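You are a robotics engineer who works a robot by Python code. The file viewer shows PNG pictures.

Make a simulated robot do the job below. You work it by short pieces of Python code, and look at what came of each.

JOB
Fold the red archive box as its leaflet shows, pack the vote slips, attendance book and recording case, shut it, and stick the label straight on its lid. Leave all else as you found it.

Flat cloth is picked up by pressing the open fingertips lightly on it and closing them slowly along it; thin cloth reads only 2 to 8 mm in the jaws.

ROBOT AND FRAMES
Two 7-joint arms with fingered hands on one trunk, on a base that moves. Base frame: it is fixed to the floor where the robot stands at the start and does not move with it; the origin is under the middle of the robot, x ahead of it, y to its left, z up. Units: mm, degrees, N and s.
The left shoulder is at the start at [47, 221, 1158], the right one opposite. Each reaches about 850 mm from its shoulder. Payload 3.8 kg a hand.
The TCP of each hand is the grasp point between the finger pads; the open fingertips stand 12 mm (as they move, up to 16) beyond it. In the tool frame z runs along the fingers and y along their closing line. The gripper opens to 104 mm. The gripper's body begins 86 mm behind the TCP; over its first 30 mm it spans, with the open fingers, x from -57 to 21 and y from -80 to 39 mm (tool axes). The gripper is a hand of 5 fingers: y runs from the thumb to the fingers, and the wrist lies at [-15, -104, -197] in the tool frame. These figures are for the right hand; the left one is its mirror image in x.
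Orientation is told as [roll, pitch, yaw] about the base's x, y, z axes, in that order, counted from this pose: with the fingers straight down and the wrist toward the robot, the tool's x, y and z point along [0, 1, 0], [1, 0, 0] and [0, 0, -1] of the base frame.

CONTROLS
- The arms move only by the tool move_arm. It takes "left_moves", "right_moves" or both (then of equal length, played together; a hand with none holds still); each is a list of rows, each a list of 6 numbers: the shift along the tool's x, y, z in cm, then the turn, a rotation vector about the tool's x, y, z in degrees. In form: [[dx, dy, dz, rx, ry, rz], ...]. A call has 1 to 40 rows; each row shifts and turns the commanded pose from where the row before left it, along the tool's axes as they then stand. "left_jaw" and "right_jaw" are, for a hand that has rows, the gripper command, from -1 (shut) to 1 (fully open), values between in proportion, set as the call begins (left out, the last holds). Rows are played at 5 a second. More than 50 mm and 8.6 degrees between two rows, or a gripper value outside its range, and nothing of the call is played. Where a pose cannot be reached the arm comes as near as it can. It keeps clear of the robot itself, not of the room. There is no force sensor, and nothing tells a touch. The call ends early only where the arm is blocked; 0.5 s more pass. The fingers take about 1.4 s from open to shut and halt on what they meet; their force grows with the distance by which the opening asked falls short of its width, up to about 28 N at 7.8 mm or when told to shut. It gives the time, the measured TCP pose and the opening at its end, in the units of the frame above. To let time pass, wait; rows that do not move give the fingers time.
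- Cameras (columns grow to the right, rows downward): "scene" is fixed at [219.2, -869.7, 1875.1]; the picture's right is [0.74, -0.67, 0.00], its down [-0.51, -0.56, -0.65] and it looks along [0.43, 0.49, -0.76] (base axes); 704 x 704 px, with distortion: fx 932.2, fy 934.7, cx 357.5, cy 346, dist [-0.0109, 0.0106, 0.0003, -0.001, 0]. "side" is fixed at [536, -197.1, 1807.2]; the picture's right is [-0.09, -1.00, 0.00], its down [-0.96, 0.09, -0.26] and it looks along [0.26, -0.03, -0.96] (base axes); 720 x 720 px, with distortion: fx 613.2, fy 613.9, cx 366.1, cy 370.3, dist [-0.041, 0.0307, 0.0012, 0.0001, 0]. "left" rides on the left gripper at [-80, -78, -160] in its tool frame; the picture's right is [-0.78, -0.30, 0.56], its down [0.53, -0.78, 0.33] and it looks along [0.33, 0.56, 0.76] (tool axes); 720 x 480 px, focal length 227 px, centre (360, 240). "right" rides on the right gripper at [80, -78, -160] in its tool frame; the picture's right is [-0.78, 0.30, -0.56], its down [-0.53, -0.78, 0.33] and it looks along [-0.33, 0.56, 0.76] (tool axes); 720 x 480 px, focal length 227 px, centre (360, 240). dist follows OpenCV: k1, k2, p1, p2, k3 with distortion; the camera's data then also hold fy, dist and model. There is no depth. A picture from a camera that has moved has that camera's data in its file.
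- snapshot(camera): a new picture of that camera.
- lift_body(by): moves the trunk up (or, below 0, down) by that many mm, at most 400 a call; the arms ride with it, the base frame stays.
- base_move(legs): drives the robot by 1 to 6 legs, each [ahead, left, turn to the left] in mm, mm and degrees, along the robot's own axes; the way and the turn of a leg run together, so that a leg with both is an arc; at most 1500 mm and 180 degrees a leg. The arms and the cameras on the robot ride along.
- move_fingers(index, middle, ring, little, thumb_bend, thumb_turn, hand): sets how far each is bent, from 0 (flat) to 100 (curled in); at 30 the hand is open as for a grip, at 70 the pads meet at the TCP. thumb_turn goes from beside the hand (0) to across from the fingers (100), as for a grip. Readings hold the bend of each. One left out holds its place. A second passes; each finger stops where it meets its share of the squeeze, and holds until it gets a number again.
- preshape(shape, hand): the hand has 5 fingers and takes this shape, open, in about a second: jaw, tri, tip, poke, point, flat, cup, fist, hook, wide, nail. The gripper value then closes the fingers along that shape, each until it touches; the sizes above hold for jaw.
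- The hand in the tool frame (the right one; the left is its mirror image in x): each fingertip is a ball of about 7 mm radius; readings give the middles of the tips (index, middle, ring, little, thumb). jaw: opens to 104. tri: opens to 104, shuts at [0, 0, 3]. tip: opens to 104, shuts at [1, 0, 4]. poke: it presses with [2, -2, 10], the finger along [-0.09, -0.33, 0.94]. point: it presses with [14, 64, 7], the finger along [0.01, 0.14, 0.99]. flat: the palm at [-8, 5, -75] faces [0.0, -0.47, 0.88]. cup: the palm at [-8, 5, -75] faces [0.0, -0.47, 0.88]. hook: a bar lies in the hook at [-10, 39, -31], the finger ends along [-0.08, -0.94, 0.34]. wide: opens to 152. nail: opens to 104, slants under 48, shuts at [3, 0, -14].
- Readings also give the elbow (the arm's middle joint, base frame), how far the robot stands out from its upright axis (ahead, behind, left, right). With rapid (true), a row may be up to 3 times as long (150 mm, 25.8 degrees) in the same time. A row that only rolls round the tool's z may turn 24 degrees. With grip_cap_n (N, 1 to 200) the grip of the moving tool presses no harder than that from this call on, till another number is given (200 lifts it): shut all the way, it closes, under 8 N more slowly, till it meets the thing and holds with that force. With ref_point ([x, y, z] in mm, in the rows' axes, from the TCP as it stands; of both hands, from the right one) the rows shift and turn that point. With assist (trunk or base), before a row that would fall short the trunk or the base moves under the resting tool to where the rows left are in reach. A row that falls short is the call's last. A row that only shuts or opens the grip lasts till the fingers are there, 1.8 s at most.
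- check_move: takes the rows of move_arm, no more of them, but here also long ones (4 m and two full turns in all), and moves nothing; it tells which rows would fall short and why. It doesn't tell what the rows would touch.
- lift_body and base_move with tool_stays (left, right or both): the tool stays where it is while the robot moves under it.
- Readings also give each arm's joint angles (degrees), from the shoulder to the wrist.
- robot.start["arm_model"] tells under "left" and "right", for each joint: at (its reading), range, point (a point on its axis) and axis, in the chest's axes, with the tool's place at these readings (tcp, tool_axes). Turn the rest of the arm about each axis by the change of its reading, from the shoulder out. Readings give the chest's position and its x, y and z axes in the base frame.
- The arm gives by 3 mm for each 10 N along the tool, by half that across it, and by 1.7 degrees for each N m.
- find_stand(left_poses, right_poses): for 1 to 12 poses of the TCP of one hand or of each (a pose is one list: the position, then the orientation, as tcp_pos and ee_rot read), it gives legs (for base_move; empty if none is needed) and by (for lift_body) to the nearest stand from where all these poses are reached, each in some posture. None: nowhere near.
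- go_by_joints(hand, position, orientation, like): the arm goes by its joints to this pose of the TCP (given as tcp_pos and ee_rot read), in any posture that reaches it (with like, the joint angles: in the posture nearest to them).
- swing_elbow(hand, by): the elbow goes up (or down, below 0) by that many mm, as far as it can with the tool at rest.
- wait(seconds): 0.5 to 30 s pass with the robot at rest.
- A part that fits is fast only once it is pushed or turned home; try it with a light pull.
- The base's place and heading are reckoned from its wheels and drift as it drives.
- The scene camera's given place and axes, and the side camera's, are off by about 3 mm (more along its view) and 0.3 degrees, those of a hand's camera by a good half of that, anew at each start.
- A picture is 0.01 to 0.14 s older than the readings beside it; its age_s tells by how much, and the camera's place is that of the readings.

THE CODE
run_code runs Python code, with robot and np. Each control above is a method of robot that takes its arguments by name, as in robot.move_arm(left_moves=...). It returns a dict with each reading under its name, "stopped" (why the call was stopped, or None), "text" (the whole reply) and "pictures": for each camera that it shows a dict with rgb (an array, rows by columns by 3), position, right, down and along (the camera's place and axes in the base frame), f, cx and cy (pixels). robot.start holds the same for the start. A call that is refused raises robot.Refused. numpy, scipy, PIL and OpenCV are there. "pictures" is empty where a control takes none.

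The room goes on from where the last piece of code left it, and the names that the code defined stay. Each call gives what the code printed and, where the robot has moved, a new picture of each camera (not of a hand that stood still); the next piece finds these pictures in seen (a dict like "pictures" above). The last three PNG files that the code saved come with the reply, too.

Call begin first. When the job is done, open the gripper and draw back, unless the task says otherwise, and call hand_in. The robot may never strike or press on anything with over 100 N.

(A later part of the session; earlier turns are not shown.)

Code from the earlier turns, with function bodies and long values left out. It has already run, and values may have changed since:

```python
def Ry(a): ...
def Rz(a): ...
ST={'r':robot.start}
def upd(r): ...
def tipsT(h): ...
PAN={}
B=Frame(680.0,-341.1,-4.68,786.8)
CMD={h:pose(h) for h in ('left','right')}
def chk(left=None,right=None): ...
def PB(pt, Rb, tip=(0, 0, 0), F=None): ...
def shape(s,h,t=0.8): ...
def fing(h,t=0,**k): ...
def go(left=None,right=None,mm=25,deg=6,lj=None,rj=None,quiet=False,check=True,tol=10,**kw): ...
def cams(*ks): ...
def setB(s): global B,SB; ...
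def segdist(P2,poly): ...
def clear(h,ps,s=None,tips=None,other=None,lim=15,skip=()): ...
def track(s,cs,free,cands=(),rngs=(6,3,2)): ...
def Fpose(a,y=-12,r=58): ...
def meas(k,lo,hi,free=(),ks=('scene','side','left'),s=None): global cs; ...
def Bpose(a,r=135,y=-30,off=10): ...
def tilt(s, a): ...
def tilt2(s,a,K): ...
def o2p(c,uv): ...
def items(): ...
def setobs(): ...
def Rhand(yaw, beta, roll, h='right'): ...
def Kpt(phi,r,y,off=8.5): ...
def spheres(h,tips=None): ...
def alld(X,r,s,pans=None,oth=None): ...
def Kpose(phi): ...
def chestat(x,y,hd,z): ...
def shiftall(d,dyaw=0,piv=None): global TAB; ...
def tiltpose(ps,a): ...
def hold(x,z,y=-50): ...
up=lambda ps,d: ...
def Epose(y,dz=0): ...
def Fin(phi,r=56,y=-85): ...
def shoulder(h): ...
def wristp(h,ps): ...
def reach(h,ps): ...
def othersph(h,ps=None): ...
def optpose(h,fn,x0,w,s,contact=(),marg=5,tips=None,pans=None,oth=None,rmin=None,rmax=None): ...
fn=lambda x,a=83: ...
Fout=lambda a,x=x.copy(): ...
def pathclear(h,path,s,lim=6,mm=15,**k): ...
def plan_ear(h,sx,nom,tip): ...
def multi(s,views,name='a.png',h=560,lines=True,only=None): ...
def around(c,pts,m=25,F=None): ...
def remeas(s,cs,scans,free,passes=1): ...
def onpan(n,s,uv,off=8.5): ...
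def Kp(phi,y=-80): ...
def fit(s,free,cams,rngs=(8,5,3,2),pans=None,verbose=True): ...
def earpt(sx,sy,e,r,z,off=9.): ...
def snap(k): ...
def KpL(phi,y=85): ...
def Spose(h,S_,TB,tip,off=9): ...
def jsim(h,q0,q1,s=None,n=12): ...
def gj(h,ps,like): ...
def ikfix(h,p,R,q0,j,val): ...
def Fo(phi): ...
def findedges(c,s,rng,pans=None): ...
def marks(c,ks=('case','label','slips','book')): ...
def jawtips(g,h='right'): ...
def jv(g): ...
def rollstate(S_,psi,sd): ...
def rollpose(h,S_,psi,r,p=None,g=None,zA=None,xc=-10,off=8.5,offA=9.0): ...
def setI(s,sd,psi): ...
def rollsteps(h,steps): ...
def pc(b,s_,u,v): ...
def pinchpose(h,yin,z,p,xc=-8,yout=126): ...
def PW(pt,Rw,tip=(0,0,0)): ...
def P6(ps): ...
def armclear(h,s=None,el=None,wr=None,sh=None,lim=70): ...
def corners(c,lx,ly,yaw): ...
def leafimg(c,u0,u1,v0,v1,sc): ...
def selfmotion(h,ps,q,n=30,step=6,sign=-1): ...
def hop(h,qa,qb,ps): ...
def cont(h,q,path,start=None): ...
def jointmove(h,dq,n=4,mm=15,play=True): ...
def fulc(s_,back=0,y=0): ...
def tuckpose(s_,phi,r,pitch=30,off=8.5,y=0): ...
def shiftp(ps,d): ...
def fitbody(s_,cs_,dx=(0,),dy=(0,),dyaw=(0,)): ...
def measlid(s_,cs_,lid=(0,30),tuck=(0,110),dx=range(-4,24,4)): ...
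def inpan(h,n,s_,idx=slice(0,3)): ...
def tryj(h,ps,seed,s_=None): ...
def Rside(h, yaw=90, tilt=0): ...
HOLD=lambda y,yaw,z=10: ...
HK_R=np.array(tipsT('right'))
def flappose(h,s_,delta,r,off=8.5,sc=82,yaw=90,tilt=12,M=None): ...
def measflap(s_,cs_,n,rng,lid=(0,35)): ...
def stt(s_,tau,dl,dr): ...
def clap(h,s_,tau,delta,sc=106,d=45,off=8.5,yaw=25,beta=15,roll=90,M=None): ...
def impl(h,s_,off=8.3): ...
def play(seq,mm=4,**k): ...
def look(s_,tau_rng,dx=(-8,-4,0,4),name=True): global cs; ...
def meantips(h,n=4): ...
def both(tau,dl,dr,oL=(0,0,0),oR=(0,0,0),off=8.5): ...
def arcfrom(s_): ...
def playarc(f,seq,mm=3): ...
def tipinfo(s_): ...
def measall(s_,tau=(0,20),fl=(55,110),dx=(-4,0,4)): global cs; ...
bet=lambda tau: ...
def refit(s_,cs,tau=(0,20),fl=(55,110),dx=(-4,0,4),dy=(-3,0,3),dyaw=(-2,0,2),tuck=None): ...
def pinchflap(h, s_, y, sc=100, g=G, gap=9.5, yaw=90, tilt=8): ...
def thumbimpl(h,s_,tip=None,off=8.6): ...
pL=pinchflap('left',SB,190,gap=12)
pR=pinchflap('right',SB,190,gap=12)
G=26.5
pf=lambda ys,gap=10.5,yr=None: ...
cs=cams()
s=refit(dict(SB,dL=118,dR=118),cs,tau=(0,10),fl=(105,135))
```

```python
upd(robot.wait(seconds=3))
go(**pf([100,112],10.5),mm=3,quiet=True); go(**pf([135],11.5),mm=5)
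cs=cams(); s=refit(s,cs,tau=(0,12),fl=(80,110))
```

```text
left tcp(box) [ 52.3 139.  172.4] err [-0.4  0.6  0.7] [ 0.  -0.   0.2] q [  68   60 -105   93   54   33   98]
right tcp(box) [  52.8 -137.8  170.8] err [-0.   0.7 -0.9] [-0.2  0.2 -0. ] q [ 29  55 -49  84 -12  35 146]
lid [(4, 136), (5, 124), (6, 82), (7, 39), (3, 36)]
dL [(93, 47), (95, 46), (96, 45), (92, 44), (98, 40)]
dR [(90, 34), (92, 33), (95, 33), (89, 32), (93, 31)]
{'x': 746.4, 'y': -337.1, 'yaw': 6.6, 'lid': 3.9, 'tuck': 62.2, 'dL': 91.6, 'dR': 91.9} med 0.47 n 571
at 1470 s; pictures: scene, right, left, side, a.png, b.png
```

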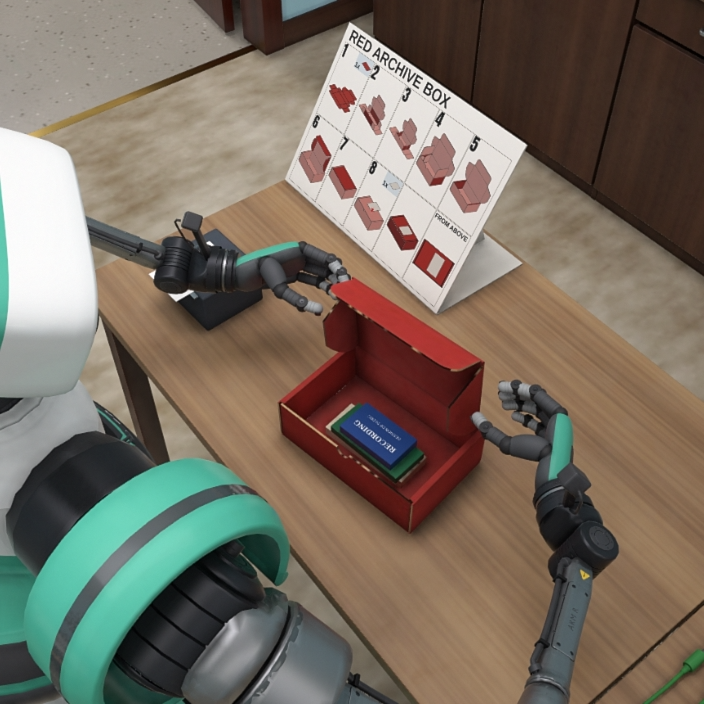

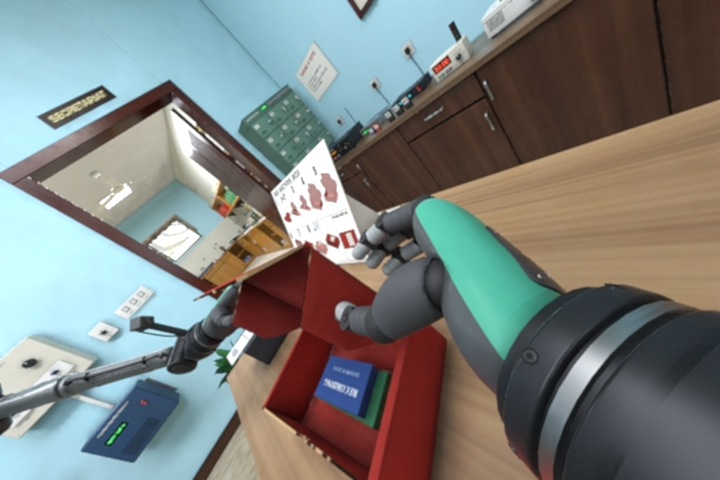

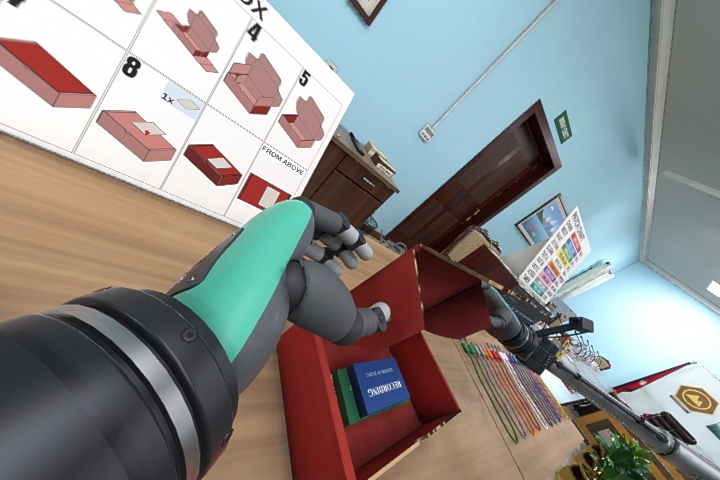

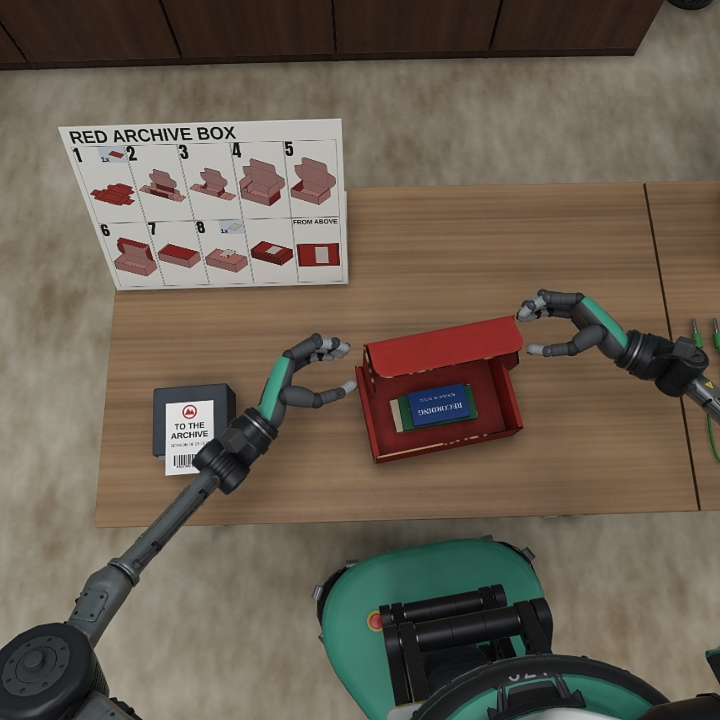

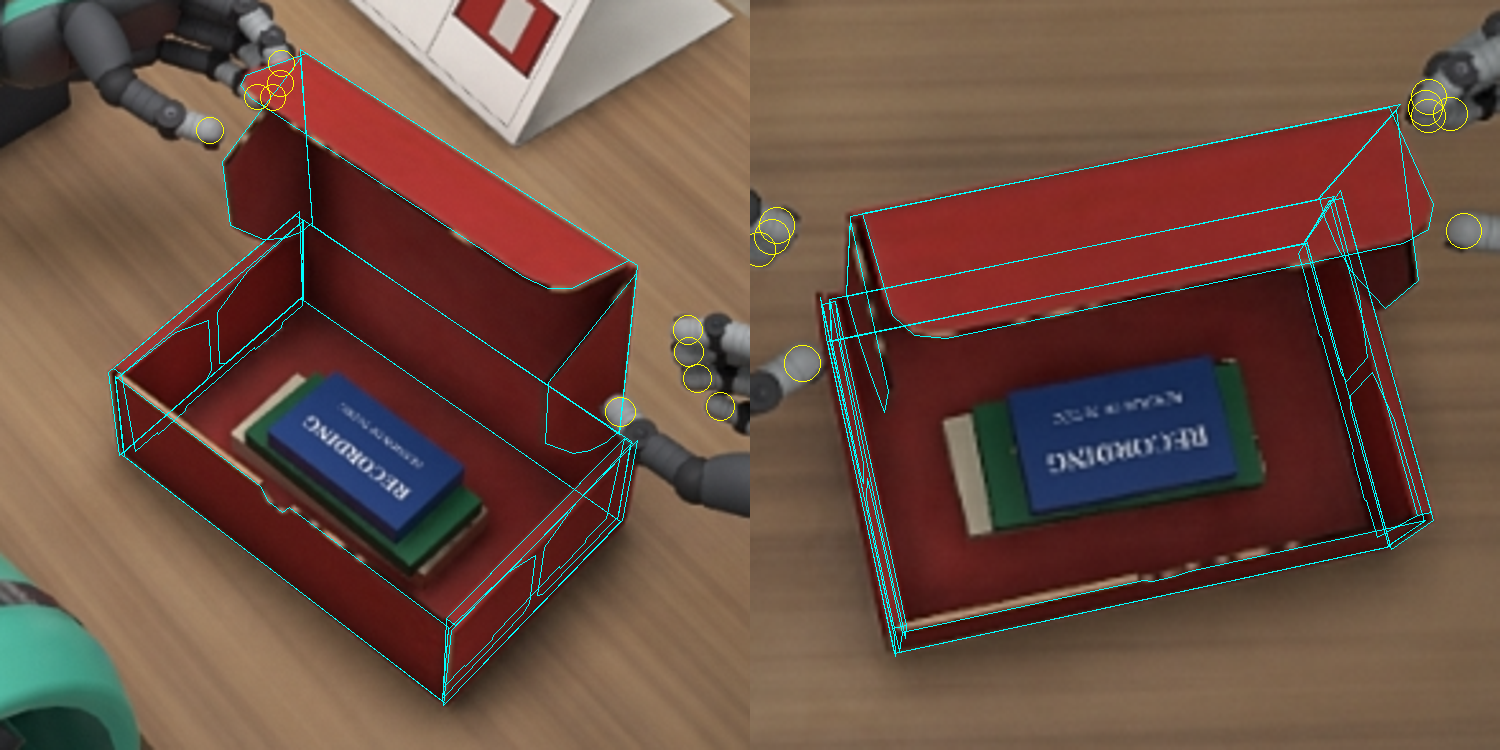

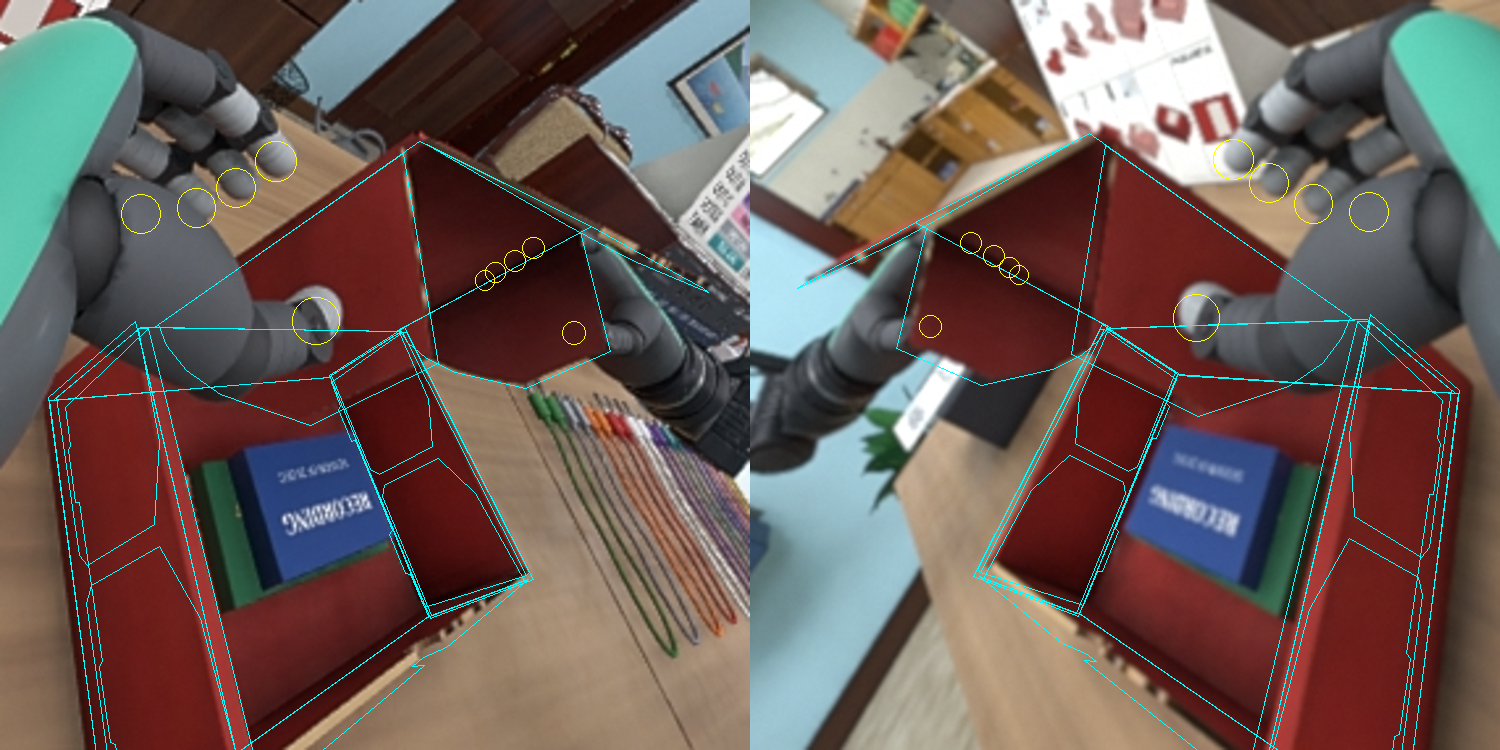

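```python
setB(s)
go(left=[shiftp(CMD['left'],[0,70,0]),shiftp(CMD['left'],[-40,110,110])],right=[shiftp(CMD['right'],[0,-70,0]),shiftp(CMD['right'],[-40,-130,110])],mm=20)
print(PAN['tuck'][3])
def backpose(y=-88,yaw=100,tilt=20,z=48,gap=8.5,tips=None):
    tips=HK_R if tips is None else tips
    return PB([74.5+gap,y,z],Rside('right',yaw,tilt),np.array(tips)[:3].mean(0))
for y,yaw,tilt in ((-90,90,10),(-85,100,10),(-80,100,25),(-72,110,25),(-72,100,40),(-60,110,45)):
    ps=backpose(y,yaw,tilt)
    print(y,yaw,tilt,round(reach('right',ps)),np.round(B.l(ps[0]+HK_R@ps[1].T)).tolist(),[clear('right',ps,stt(SB,t,92,92),tips=HK_R,lim=12) for t in (4,60)])
def thumbon(s_,tau,phi,r,y,pitch,g,off=8.6,yaw=0,h='left'):
    st=dict(s_,lid=tau+90-s_['K'],tuck=phi); P=onpan('tuck',st,(294+r,y),off)
    return PB(P,Rz(yaw)@Ry(-pitch),[0,-g-1,3.5]),st
for tau,p in ((4,5),(4,15),(30,15),(60,20)):
    ps,st=thumbon(SB,tau,63,15,-50,p,31); print(tau,p,round(reach('left',ps)),clear('left',ps,st,tips=jawtips(31,'left'),lim=25,other=backpose()))
```

```text
left tcp(box) [ 12.7 248.8 282. ] err [-0.1  0.6  0.3] [-0.  -0.   0.2] q [  87   86 -111  107   28   34  128]
right tcp(box) [  11.5 -267.3  283. ] err [-0.4  1.3  1.3] [-0.2  0.2 -0. ] q [ 24  79 -39  91  -1  47 152]
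[(294, -103), (345, -102), (356, -96), (360, -85), (360, 85), (356, 96), (345, 102), (294, 103)]
-90 90 10 537 [[82.0, -85.0, 64.0], [83.0, -88.0, 48.0], [84.0, -97.0, 32.0], [94.0, -124.0, 14.0], [86.0, -130.0, 107.0]] [{'table': ('tip3', 6.8), 'K': ('tip0', -0.8), 'lid': ('f0', 2.0), 'eKR': ('f0', 0.8), 'dR': ('f0', 3.0), 'SR': ('f0', -0.6), 'rR': ('f0', 1.4), 'IR': ('f0', 2.8)}, {'table': ('tip3', 6.8), 'K': ('tip0', -0.8), 'lid': ('f0', 2.0), 'eKR': ('f0', 0.8), 'dR': ('f0', 4.6), 'SR': ('f0', -0.6), 'rR': ('f0', 1.4), 'IR': ('f0', 2.8)}]
-85 100 10 566 [[81.0, -80.0, 64.0], [83.0, -83.0, 48.0], [85.0, -91.0, 32.0], [99.0, -116.0, 14.0], [92.0, -124.0, 107.0]] [{'table': ('tip3', 6.8), 'K': ('tip0', -1.6), 'lid': ('tip0', 2.6), 'eKR': ('f0', 4.0), 'dR': ('f0', 5.4), 'SR': ('f0', 1.0), 'rR': ('f0', 4.3), 'IR': ('f0', 6.8)}, {'table': ('tip3', 6.8), 'K': ('tip0', -1.6), 'lid': ('tip0', 2.6), 'eKR': ('f0', 4.0), 'dR': ('f0', 7.4), 'SR': ('f0', 1.0), 'rR': ('f0', 4.3), 'IR': ('f0', 6.8)}]
-80 100 25 528 [[80.0, -71.0, 62.0], [83.0, -78.0, 48.0], [86.0, -90.0, 34.0], [101.0, -119.0, 24.0], [89.0, -102.0, 115.0]] [{'K': ('tip0', -2.3), 'lid': ('f4', -2.9), 'eKR': ('f0', 7.8), 'dR': ('f4', -2.9), 'SR': ('f0', 4.6), 'rR': ('f0', 5.6), 'IR': ('f0', 5.6)}, {'K': ('tip0', -2.3), 'lid': ('f0', 2.7), 'eKR': ('f0', 7.8), 'dR': ('f0', 5.9), 'SR': ('f0', 4.6), 'rR': ('f0', 5.6), 'IR': ('f0', 5.6)}]
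-72 110 25 560 [[79.0, -64.0, 62.0], [83.0, -70.0, 48.0], [88.0, -81.0, 34.0], [107.0, -107.0, 24.0], [93.0, -93.0, 115.0]] [{'K': ('tip0', -3.8), 'lid': ('f4', -0.0), 'eKR': ('f1', 10.6), 'dR': ('f4', 0.1), 'SR': ('f1', 6.9), 'rR': ('f0', 9.3), 'IR': ('f0', 9.3)}, {'K': ('tip0', -3.8), 'lid': ('tip0', 3.1), 'eKR': ('f1', 10.6), 'dR': ('f0', 10.6), 'SR': ('f1', 6.9), 'rR': ('f0', 9.3), 'IR': ('f0', 9.3)}]
-72 100 40 492 [[79.0, -60.0, 60.0], [83.0, -70.0, 47.0], [87.0, -85.0, 37.0], [102.0, -116.0, 35.0], [86.0, -76.0, 119.0]] [{'K': ('tip0', -2.9), 'lid': ('f4', -8.6), 'eKR': ('f2', 7.6), 'dR': ('f0', -9.2), 'SR': ('f2', 4.5), 'rR': ('f1', 5.2), 'IR': ('f1', 7.2)}, {'K': ('tip0', -2.9), 'lid': ('f0', 1.7), 'eKR': ('f2', 7.6), 'dR': ('palm', 7.4), 'SR': ('f2', 4.5), 'rR': ('f1', 5.2), 'IR': ('f1', 7.2)}]
-60 110 45 509 [[77.0, -48.0, 58.0], [83.0, -59.0, 47.0], [89.0, -73.0, 38.0], [109.0, -101.0, 39.0], [85.0, -58.0, 119.0]] [{'K': ('tip0', -5.3), 'lid': ('f0', -10.0), 'eKR': ('f2', 5.6), 'dR': ('f4', -11.5), 'SR': ('f2', 1.1), 'rR': ('f2', 3.8), 'IR': ('f2', 7.3)}, {'K': ('tip0', -5.3), 'lid': ('f0', 0.8), 'eKR': ('f2', 5.6), 'dR': ('palm', 7.1), 'SR': ('f2', 1.1), 'rR': ('f2', 3.8), 'IR': ('f2', 7.3)}]
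4 5 490 {'lid': ('tip4', 9.4), 'tuck': ('tip4', 1.7)}
4 15 466 {'lid': ('tip4', 9.6), 'tuck': ('tip4', 1.7)}
30 15 420 {'lid': ('tip4', 9.0), 'tuck': ('tip4', 1.5)}
60 20 396 {'lid': ('tip4', 8.4), 'tuck': ('tip4', 1.0)}
at 1472 s; pictures: scene, right, left, side
```

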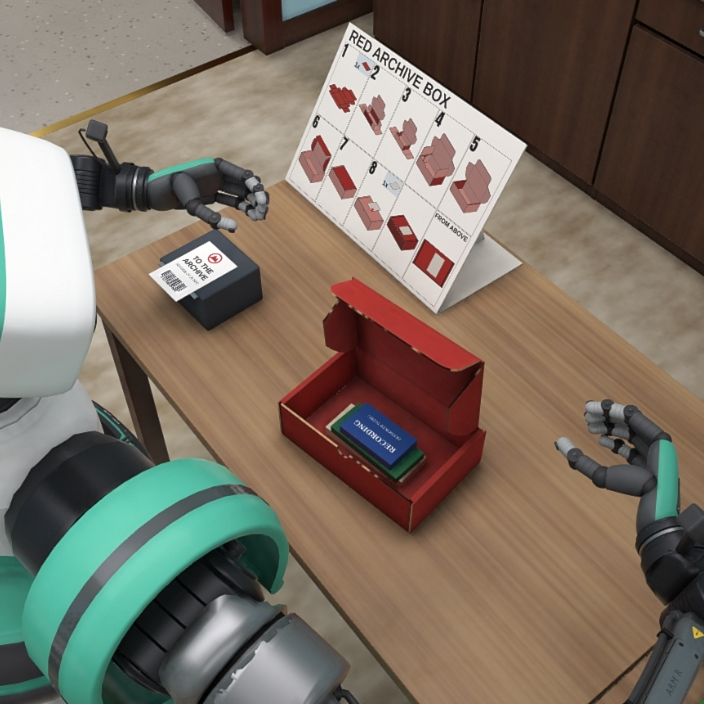

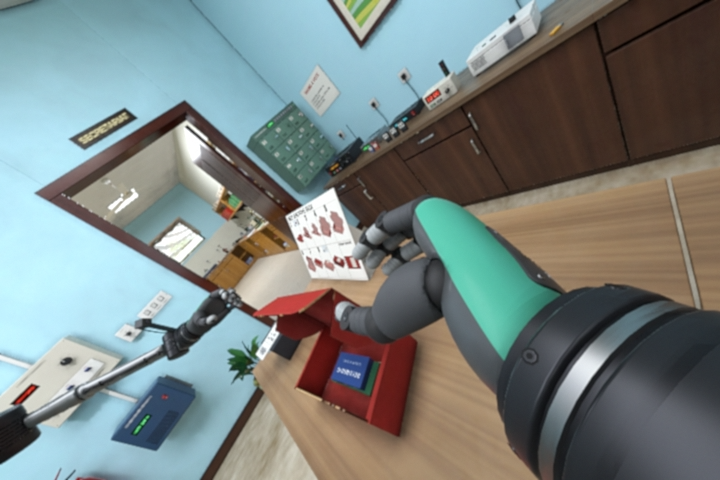

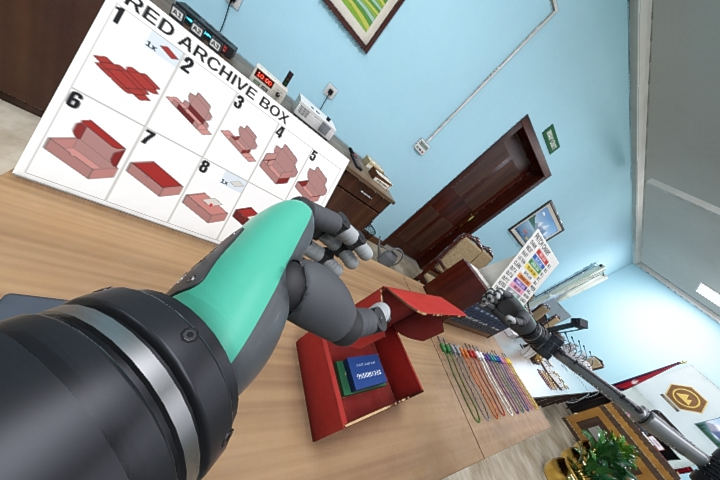

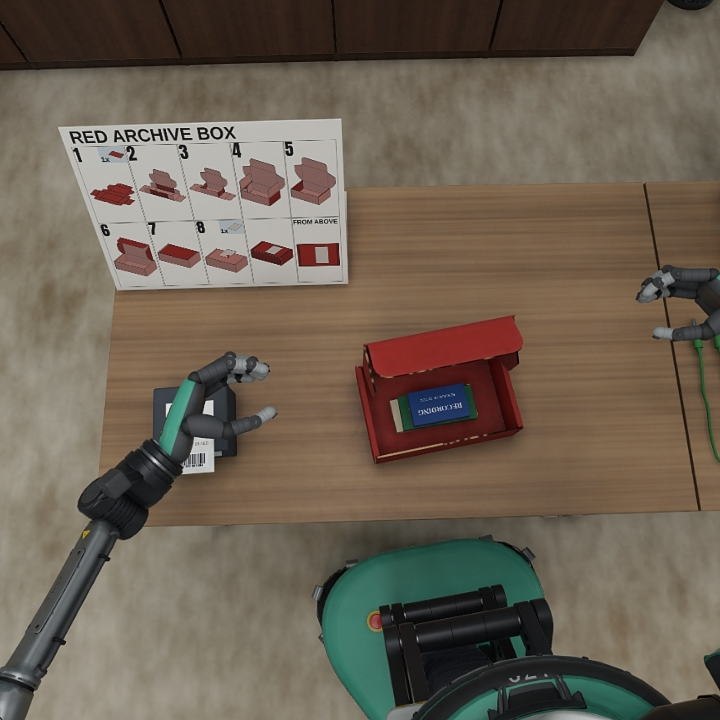

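```python
wR=shiftp(backpose(-80,100,25),[-40,-200,170])
q=tryj('right',wR,[16,42,-17,77,136,-51,-15]); qR=q
q2,e=cont_=None,None
old=CMD['right']; CMD['right']=wR; print(cont('right',qR,[shiftp(backpose(-80,100,25),[10,-80,30]),backpose(-80,100,25)])); CMD['right']=old
p0,st=thumbon(SB,4,62,15,-50,18,31)
wL=shiftp(p0,[-90,260,60])
for seed in ([16,13,-44,101,-8,-76,47],[10,40,-30,110,30,-60,10],[30,50,-60,110,20,-50,40]):
    q=tryj('left',wL,seed); old=CMD['left']; CMD['left']=wL
    a=cont('left',q,[shiftp(p0,[0,0,30]),p0]); b=cont('left',q,[shiftp(p0,[0,0,30]),p0,thumbon(SB,60,104,45,-78,34,31)[0]]); CMD['left']=old
    print('  ',np.round(a[0]),round(a[1],1),np.round(b[0]),round(b[1],1))
```

```text
right [ 12  65 -11  85 135 -63 -10] 0.0 elbow [ 393. -827. 1117.]
tcp range [ -11.4 -421.7  173.8] [ 131.8 -267.4  306.6] {}
(array([ 21.1,  35.8, -32.5,  75.1, 116.4, -44.7, -15.4]), np.float64(0.003572660251442198))
left [ 21  29 -13 142  12 -99  31] 0.1 elbow [ 390.   15. 1002.]
tcp range [ -6.6  52.7 266.8] [ 47.3 248.2 331.7] {'lid': ('tip2', 36.5), 'tuck': ('tip4', 9.0), 'dL': ('tip2', 42.4)}
   [ 44.  -3. -48.  96. -14. -89.  49.] 0.0 [ 25.   6. -74. 103. -46. -85.  75.] 0.0
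left [ 23  35 -15 142  16 -97  37] 0.1 elbow [ 390.   41. 1020.]
tcp range [ -6.6  71.5 267.5] [ 50.  248.2 321.4] {'tuck': ('tip4', 12.1), 'lid': ('tip2', 39.7), 'dL': ('tip2', 45.7)}
   [ 47.  -0. -51.  96. -10. -90.  52.] 0.0 [ 28.   7. -77. 103. -43. -88.  77.] 0.0
left [ 43  62 -37 142  31 -86  62] 0.1 elbow [ 389.  130. 1138.]
tcp range [ -6.6 153.6 273. ] [ 57.2 248.2 306.3] {'tuck': ('tip4', 48.3)}
   [ 61.   9. -66.  96.   5. -91.  67.] 0.0 [ 46.   9. -92. 103. -28. -97.  90.] 0.0
at 1472 s; pictures: none, as the robot has not moved
```

```python
gj('right',wR,qR)
wL=shiftp(CMD['left'],[10,20,30])
qL=tryj('left',wL,[9,55,-17,100,134,-39,-13])
wL2=PB([0,150,340],Rz(-45)@Ry(-25)); wL3=shiftp(p0,[-10,20,60])
old=CMD['left']; CMD['left']=wL
for path_ in ([wL2],[wL2,wL3],[wL2,wL3,p0]): a=cont('left',qL,path_); print(np.round(a[0]),round(a[1],1))
pathclear('left',[wL2,wL3],SB,lim=80); CMD['left']=old
```

```text
right (array([-0.1,  0.8,  0.1]), array([0.2, 0. , 0.2])) [11.8, 65.3, -11.3, 84.7, 135.7, -63.2, -9.8]
left [ -5  63   4 105 144 -39   0] 0.1 elbow [ 283.  132. 1103.]
tcp range [ 12.  236.  260.4] [113.2 268.3 311.7] {}
[ 39.  67. -27. 131.  72. -49.  11.] 0.0
[ 63.   9. -59. 102.   8. -98.  61.] 0.0
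[ 59.   8. -63.  96.   3. -91.  65.] 0.0
path {'tuck': ('tip4', 53.7), 'lid': ('tip4', 68.8)} reach 311 437
at 1476 s; pictures: scene, right, side
```

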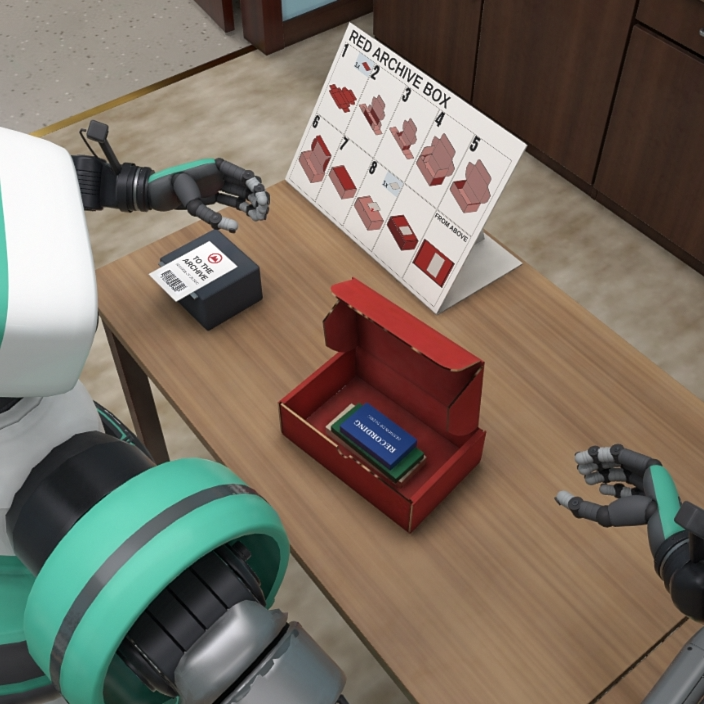

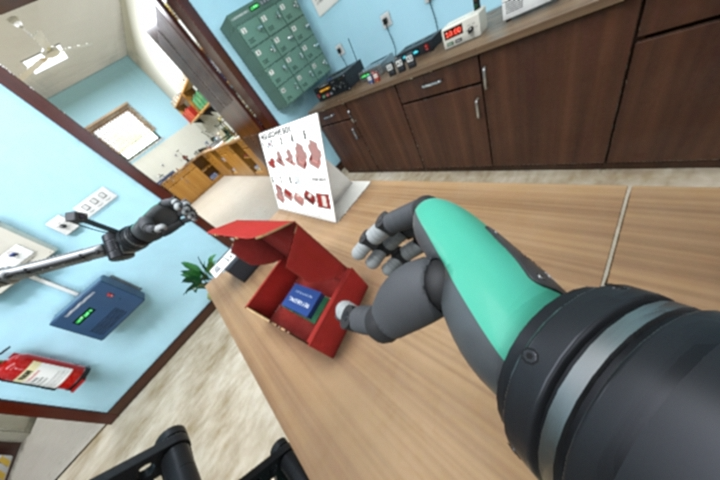

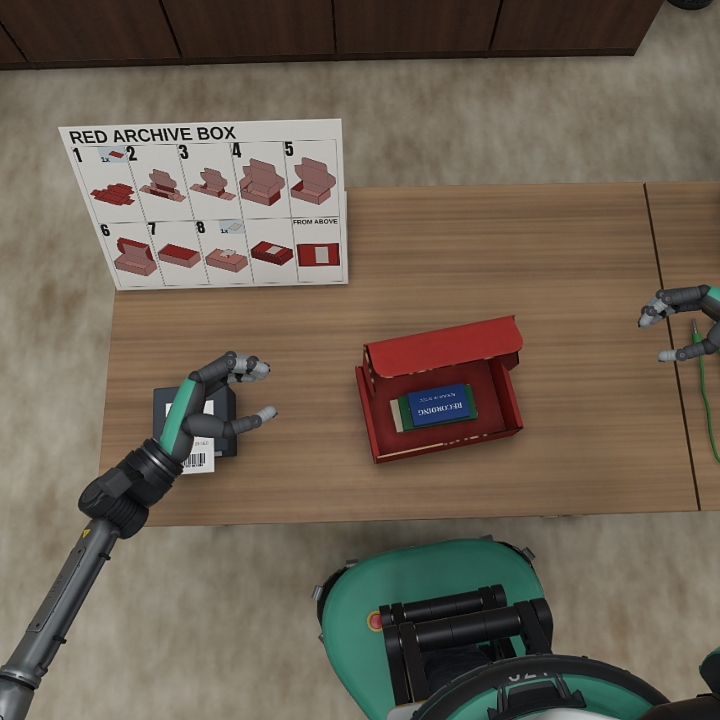

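```python
gj('left',wL,qL)
shape('flat','right',0.5); fing('right',0.5,index=33,middle=33,ring=33,little=15)
print(tipsT('right'))
oR=shiftp(backpose(-80,100,25),[0,-100,30])
pathclear('right',[oR],SB,lim=60)
go(right=oR,mm=20)
go(left=[wL2,wL3],mm=20,deg=6,lj=jv(31))
p0,st=thumbon(SB,4,62,15,-50,18,31,off=16)
pathclear('left',[p0],SB,lim=30)
go(left=p0,mm=10)
print(tipsT('left'),inpan('left','tuck',SB,slice(4,5)),armclear('left'),armclear('right'))
cs=cams(); s=refit(SB,cs,tau=(0,12),fl=(80,110))
```

```text
left (array([ 0. ,  0.4, -0. ]), array([ 0. ,  0.4, -0. ])) [-4.9, 59.7, 5.8, 105.2, 138.5, -41.1, 4.0]
[[  6.1  55.2   3.9]
 [-11.2  55.7   4.2]
 [-27.5  55.9   1.3]
 [-51.3  64.1 -23.2]
 [ 39.8  56.7 -47.6]]
path {'table': ('tip3', 45.6), 'K': ('tip0', 52.8), 'lid': ('tip0', 56.8), 'eKR': ('tip0', 53.5), 'dR': ('tip0', 56.8), 'SR': ('tip0', 49.4), 'rR': ('tip0', 49.8), 'IR': ('tip0', 55.5)} reach 499 539
right tcp(box) [  29.2 -187.4   89.8] err [ 0.6 -0.3  0.5] [0.2 0.  0.1] q [ 22  44 -26  71 123 -56 -19]
left tcp(box) [ 72.8 -30.8 308.8] err [-0.6 -0.8  2.5] [ 0.4 -0.   0. ] q [ 63   9 -59 102   8 -98  61]
path {'tuck': ('tip4', 8.1), 'lid': ('tip4', 14.6)} reach 442 461
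left tcp(box) [ 86.1 -51.2 253.2] err [-0.3 -1.2  0.1] [ 0.4 -0.   0. ] q [ 59   7 -63  96   3 -91  64]
[[ -6.   30.9   4.1]
 [ 10.8  30.7   3.7]
 [ 27.5  32.1   0.2]
 [ 41.5  33.  -11.9]
 [  0.1 -32.2   2.6]] [[310.3 -51.  -16.4]] (array([ 545.,  -99., 1087.]), {}) (array([ 436., -754., 1037.]), {})
lid [(4, 69), (5, 64), (6, 36), (3, 32), (7, 25)]
dL [(92, 26), (95, 25), (93, 24), (90, 24), (96, 22)]
dR [(92, 52), (90, 51), (93, 50), (89, 46), (81, 45)]
{'x': 746.5, 'y': -337.3, 'yaw': 6.7, 'lid': 3.9, 'tuck': 62.0, 'dL': 91.4, 'dR': 92.8} med 0.48 n 440
at 1493 s; pictures: scene, right, left, side, a.png, b.png
```

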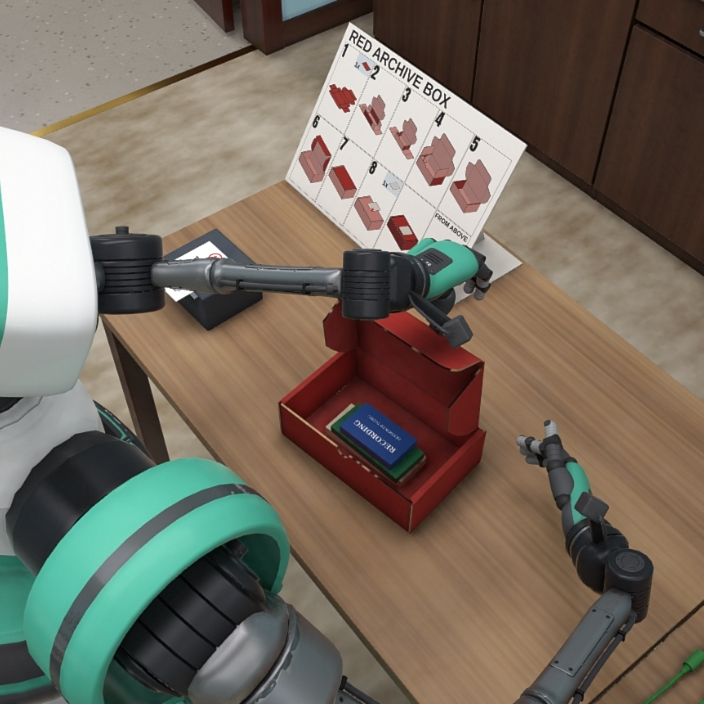

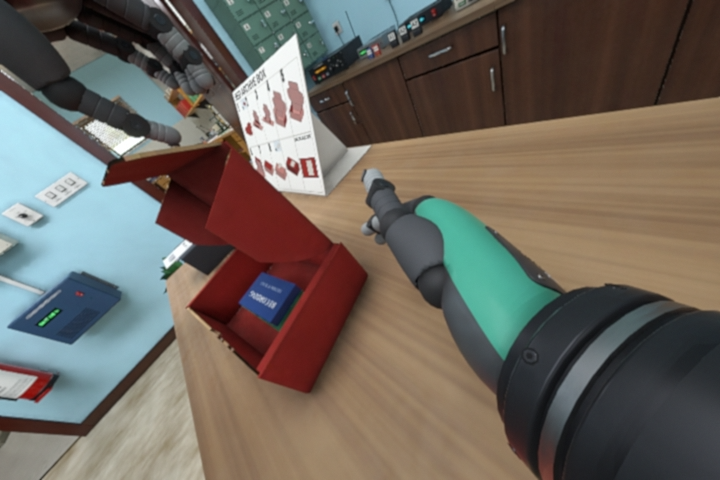

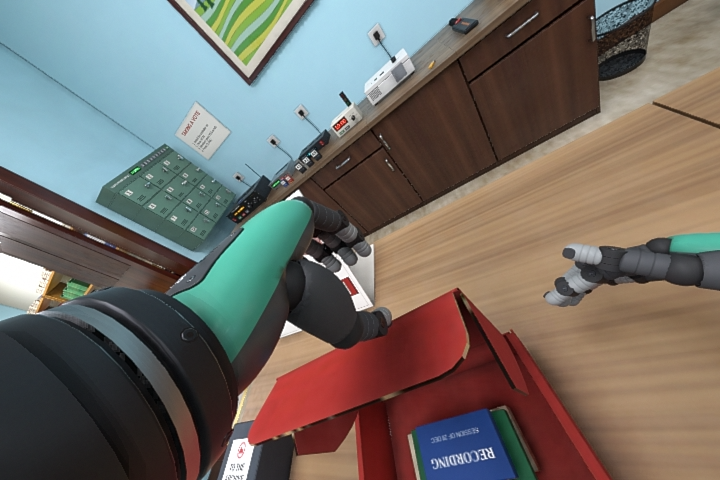

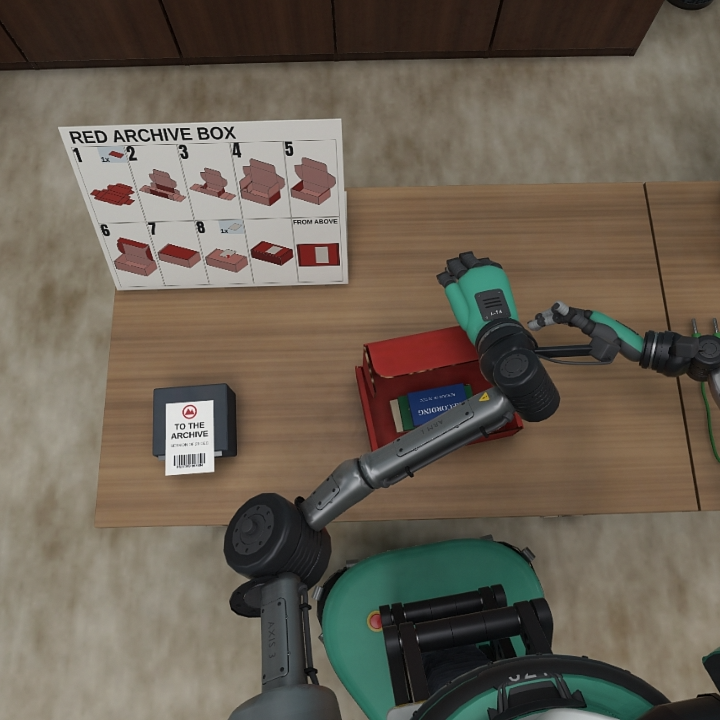

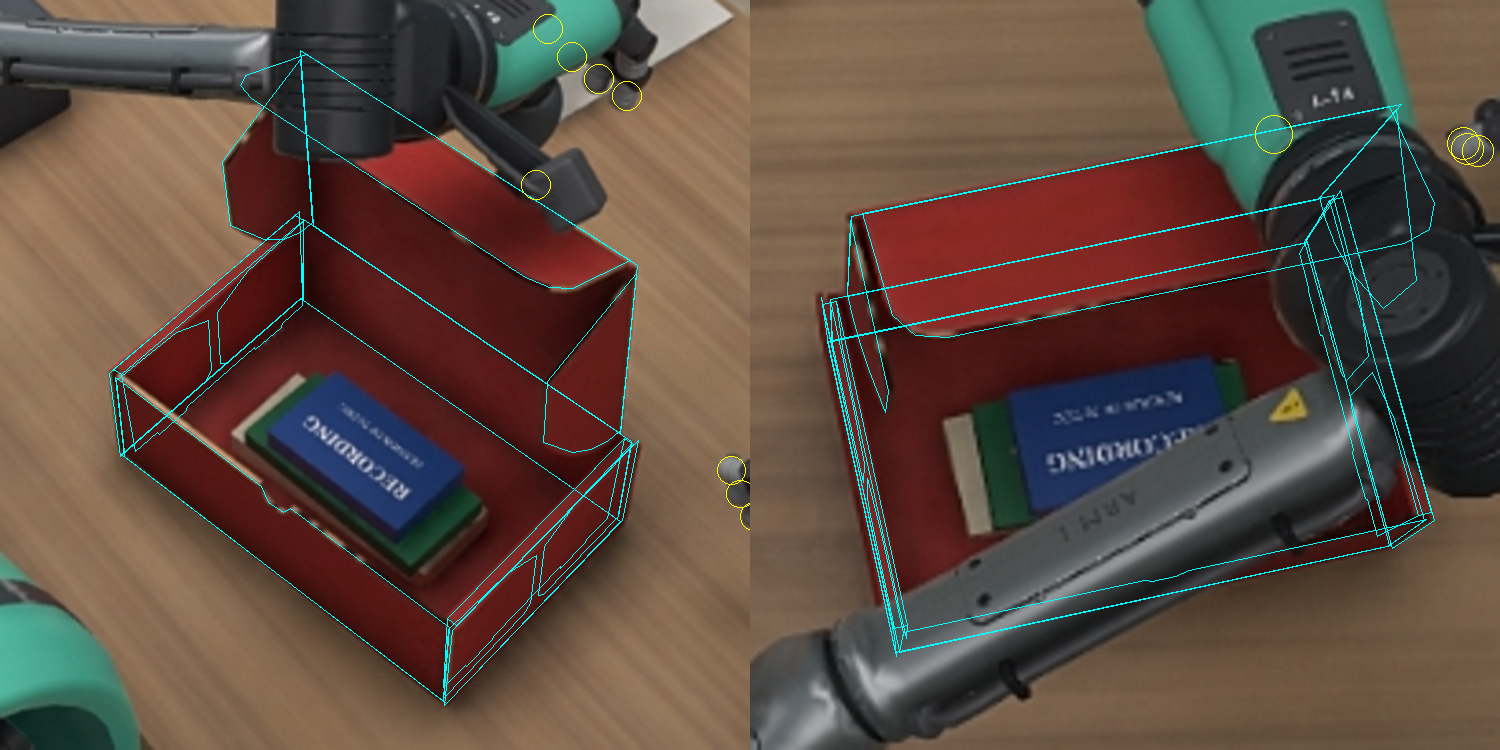

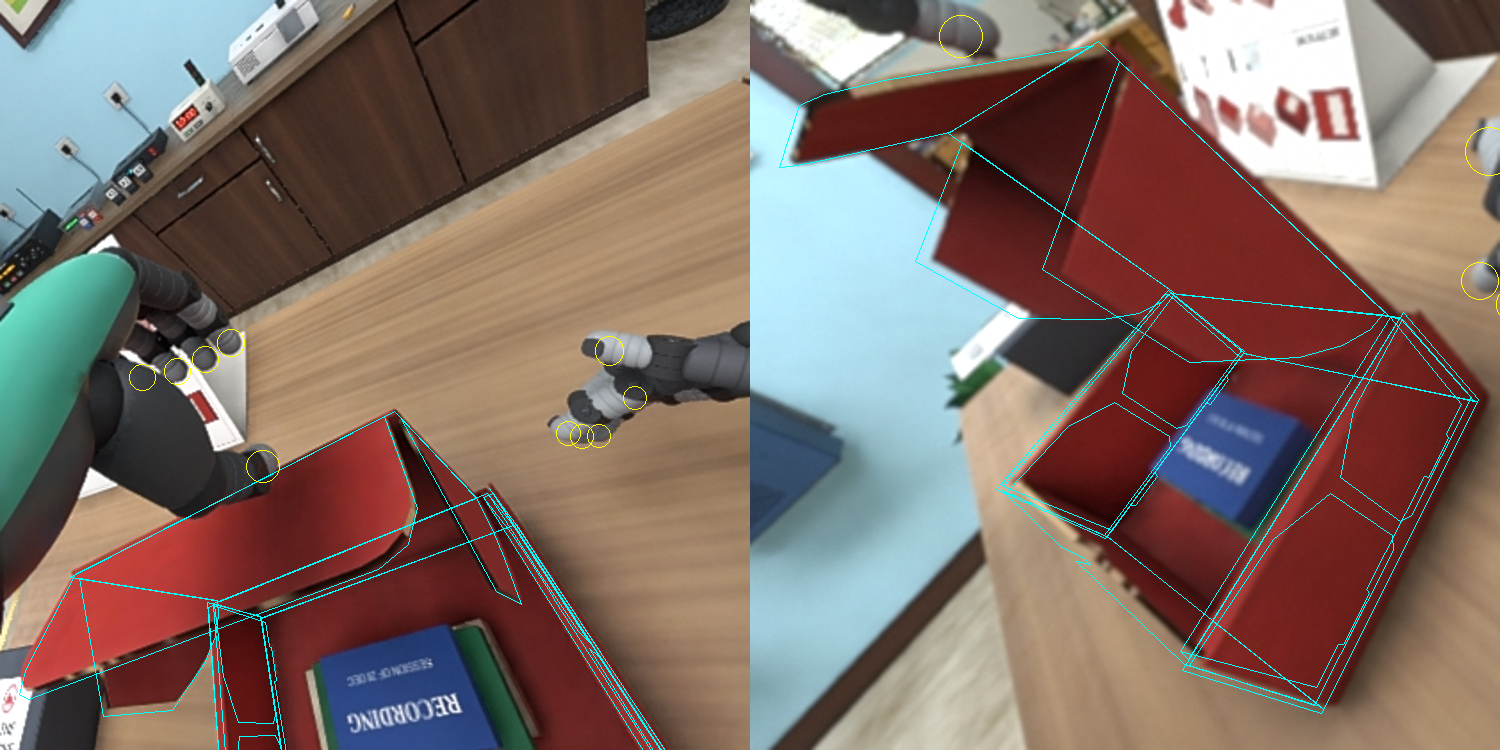

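```python
setB(s)
def th(tau,phi=65,r=15,y=-50,pitch=18,off=8.6): return thumbon(SB,tau,phi,r,y,pitch,31,off=off)[0]
go(left=[th(4,62),th(10),th(18,66),th(26,67)],mm=4)
cs=cams(); s=refit(s,cs,tau=(8,34),fl=(82,104),tuck=(55,85))
print(inpan('left','tuck',s,slice(4,5)))
```

```text
left tcp(box) [ 21.8 -49.4 226.8] err [-2.2  0.6  1.2] [ 0.3 -0.  -0.1] q [ 54  10 -68 106  -1 -98  69]
lid [(26, 78), (27, 71), (28, 67), (29, 59), (25, 53)]
tuck [(61, 31), (59, 31), (58, 29), (56, 26), (62, 22)]
dL [(98, 21), (92, 20), (97, 20), (91, 20), (95, 19)]
dR [(89, 59), (91, 58), (88, 57), (92, 56), (86, 52)]
{'x': 746.7, 'y': -336.5, 'yaw': 6.7, 'lid': 25.9, 'tuck': 65.3, 'dL': 98.7, 'dR': 90.9} med 0.4 n 341
[[312.5 -49.9 -10. ]]
at 1497 s; pictures: scene, left, side, a.png, b.png
```

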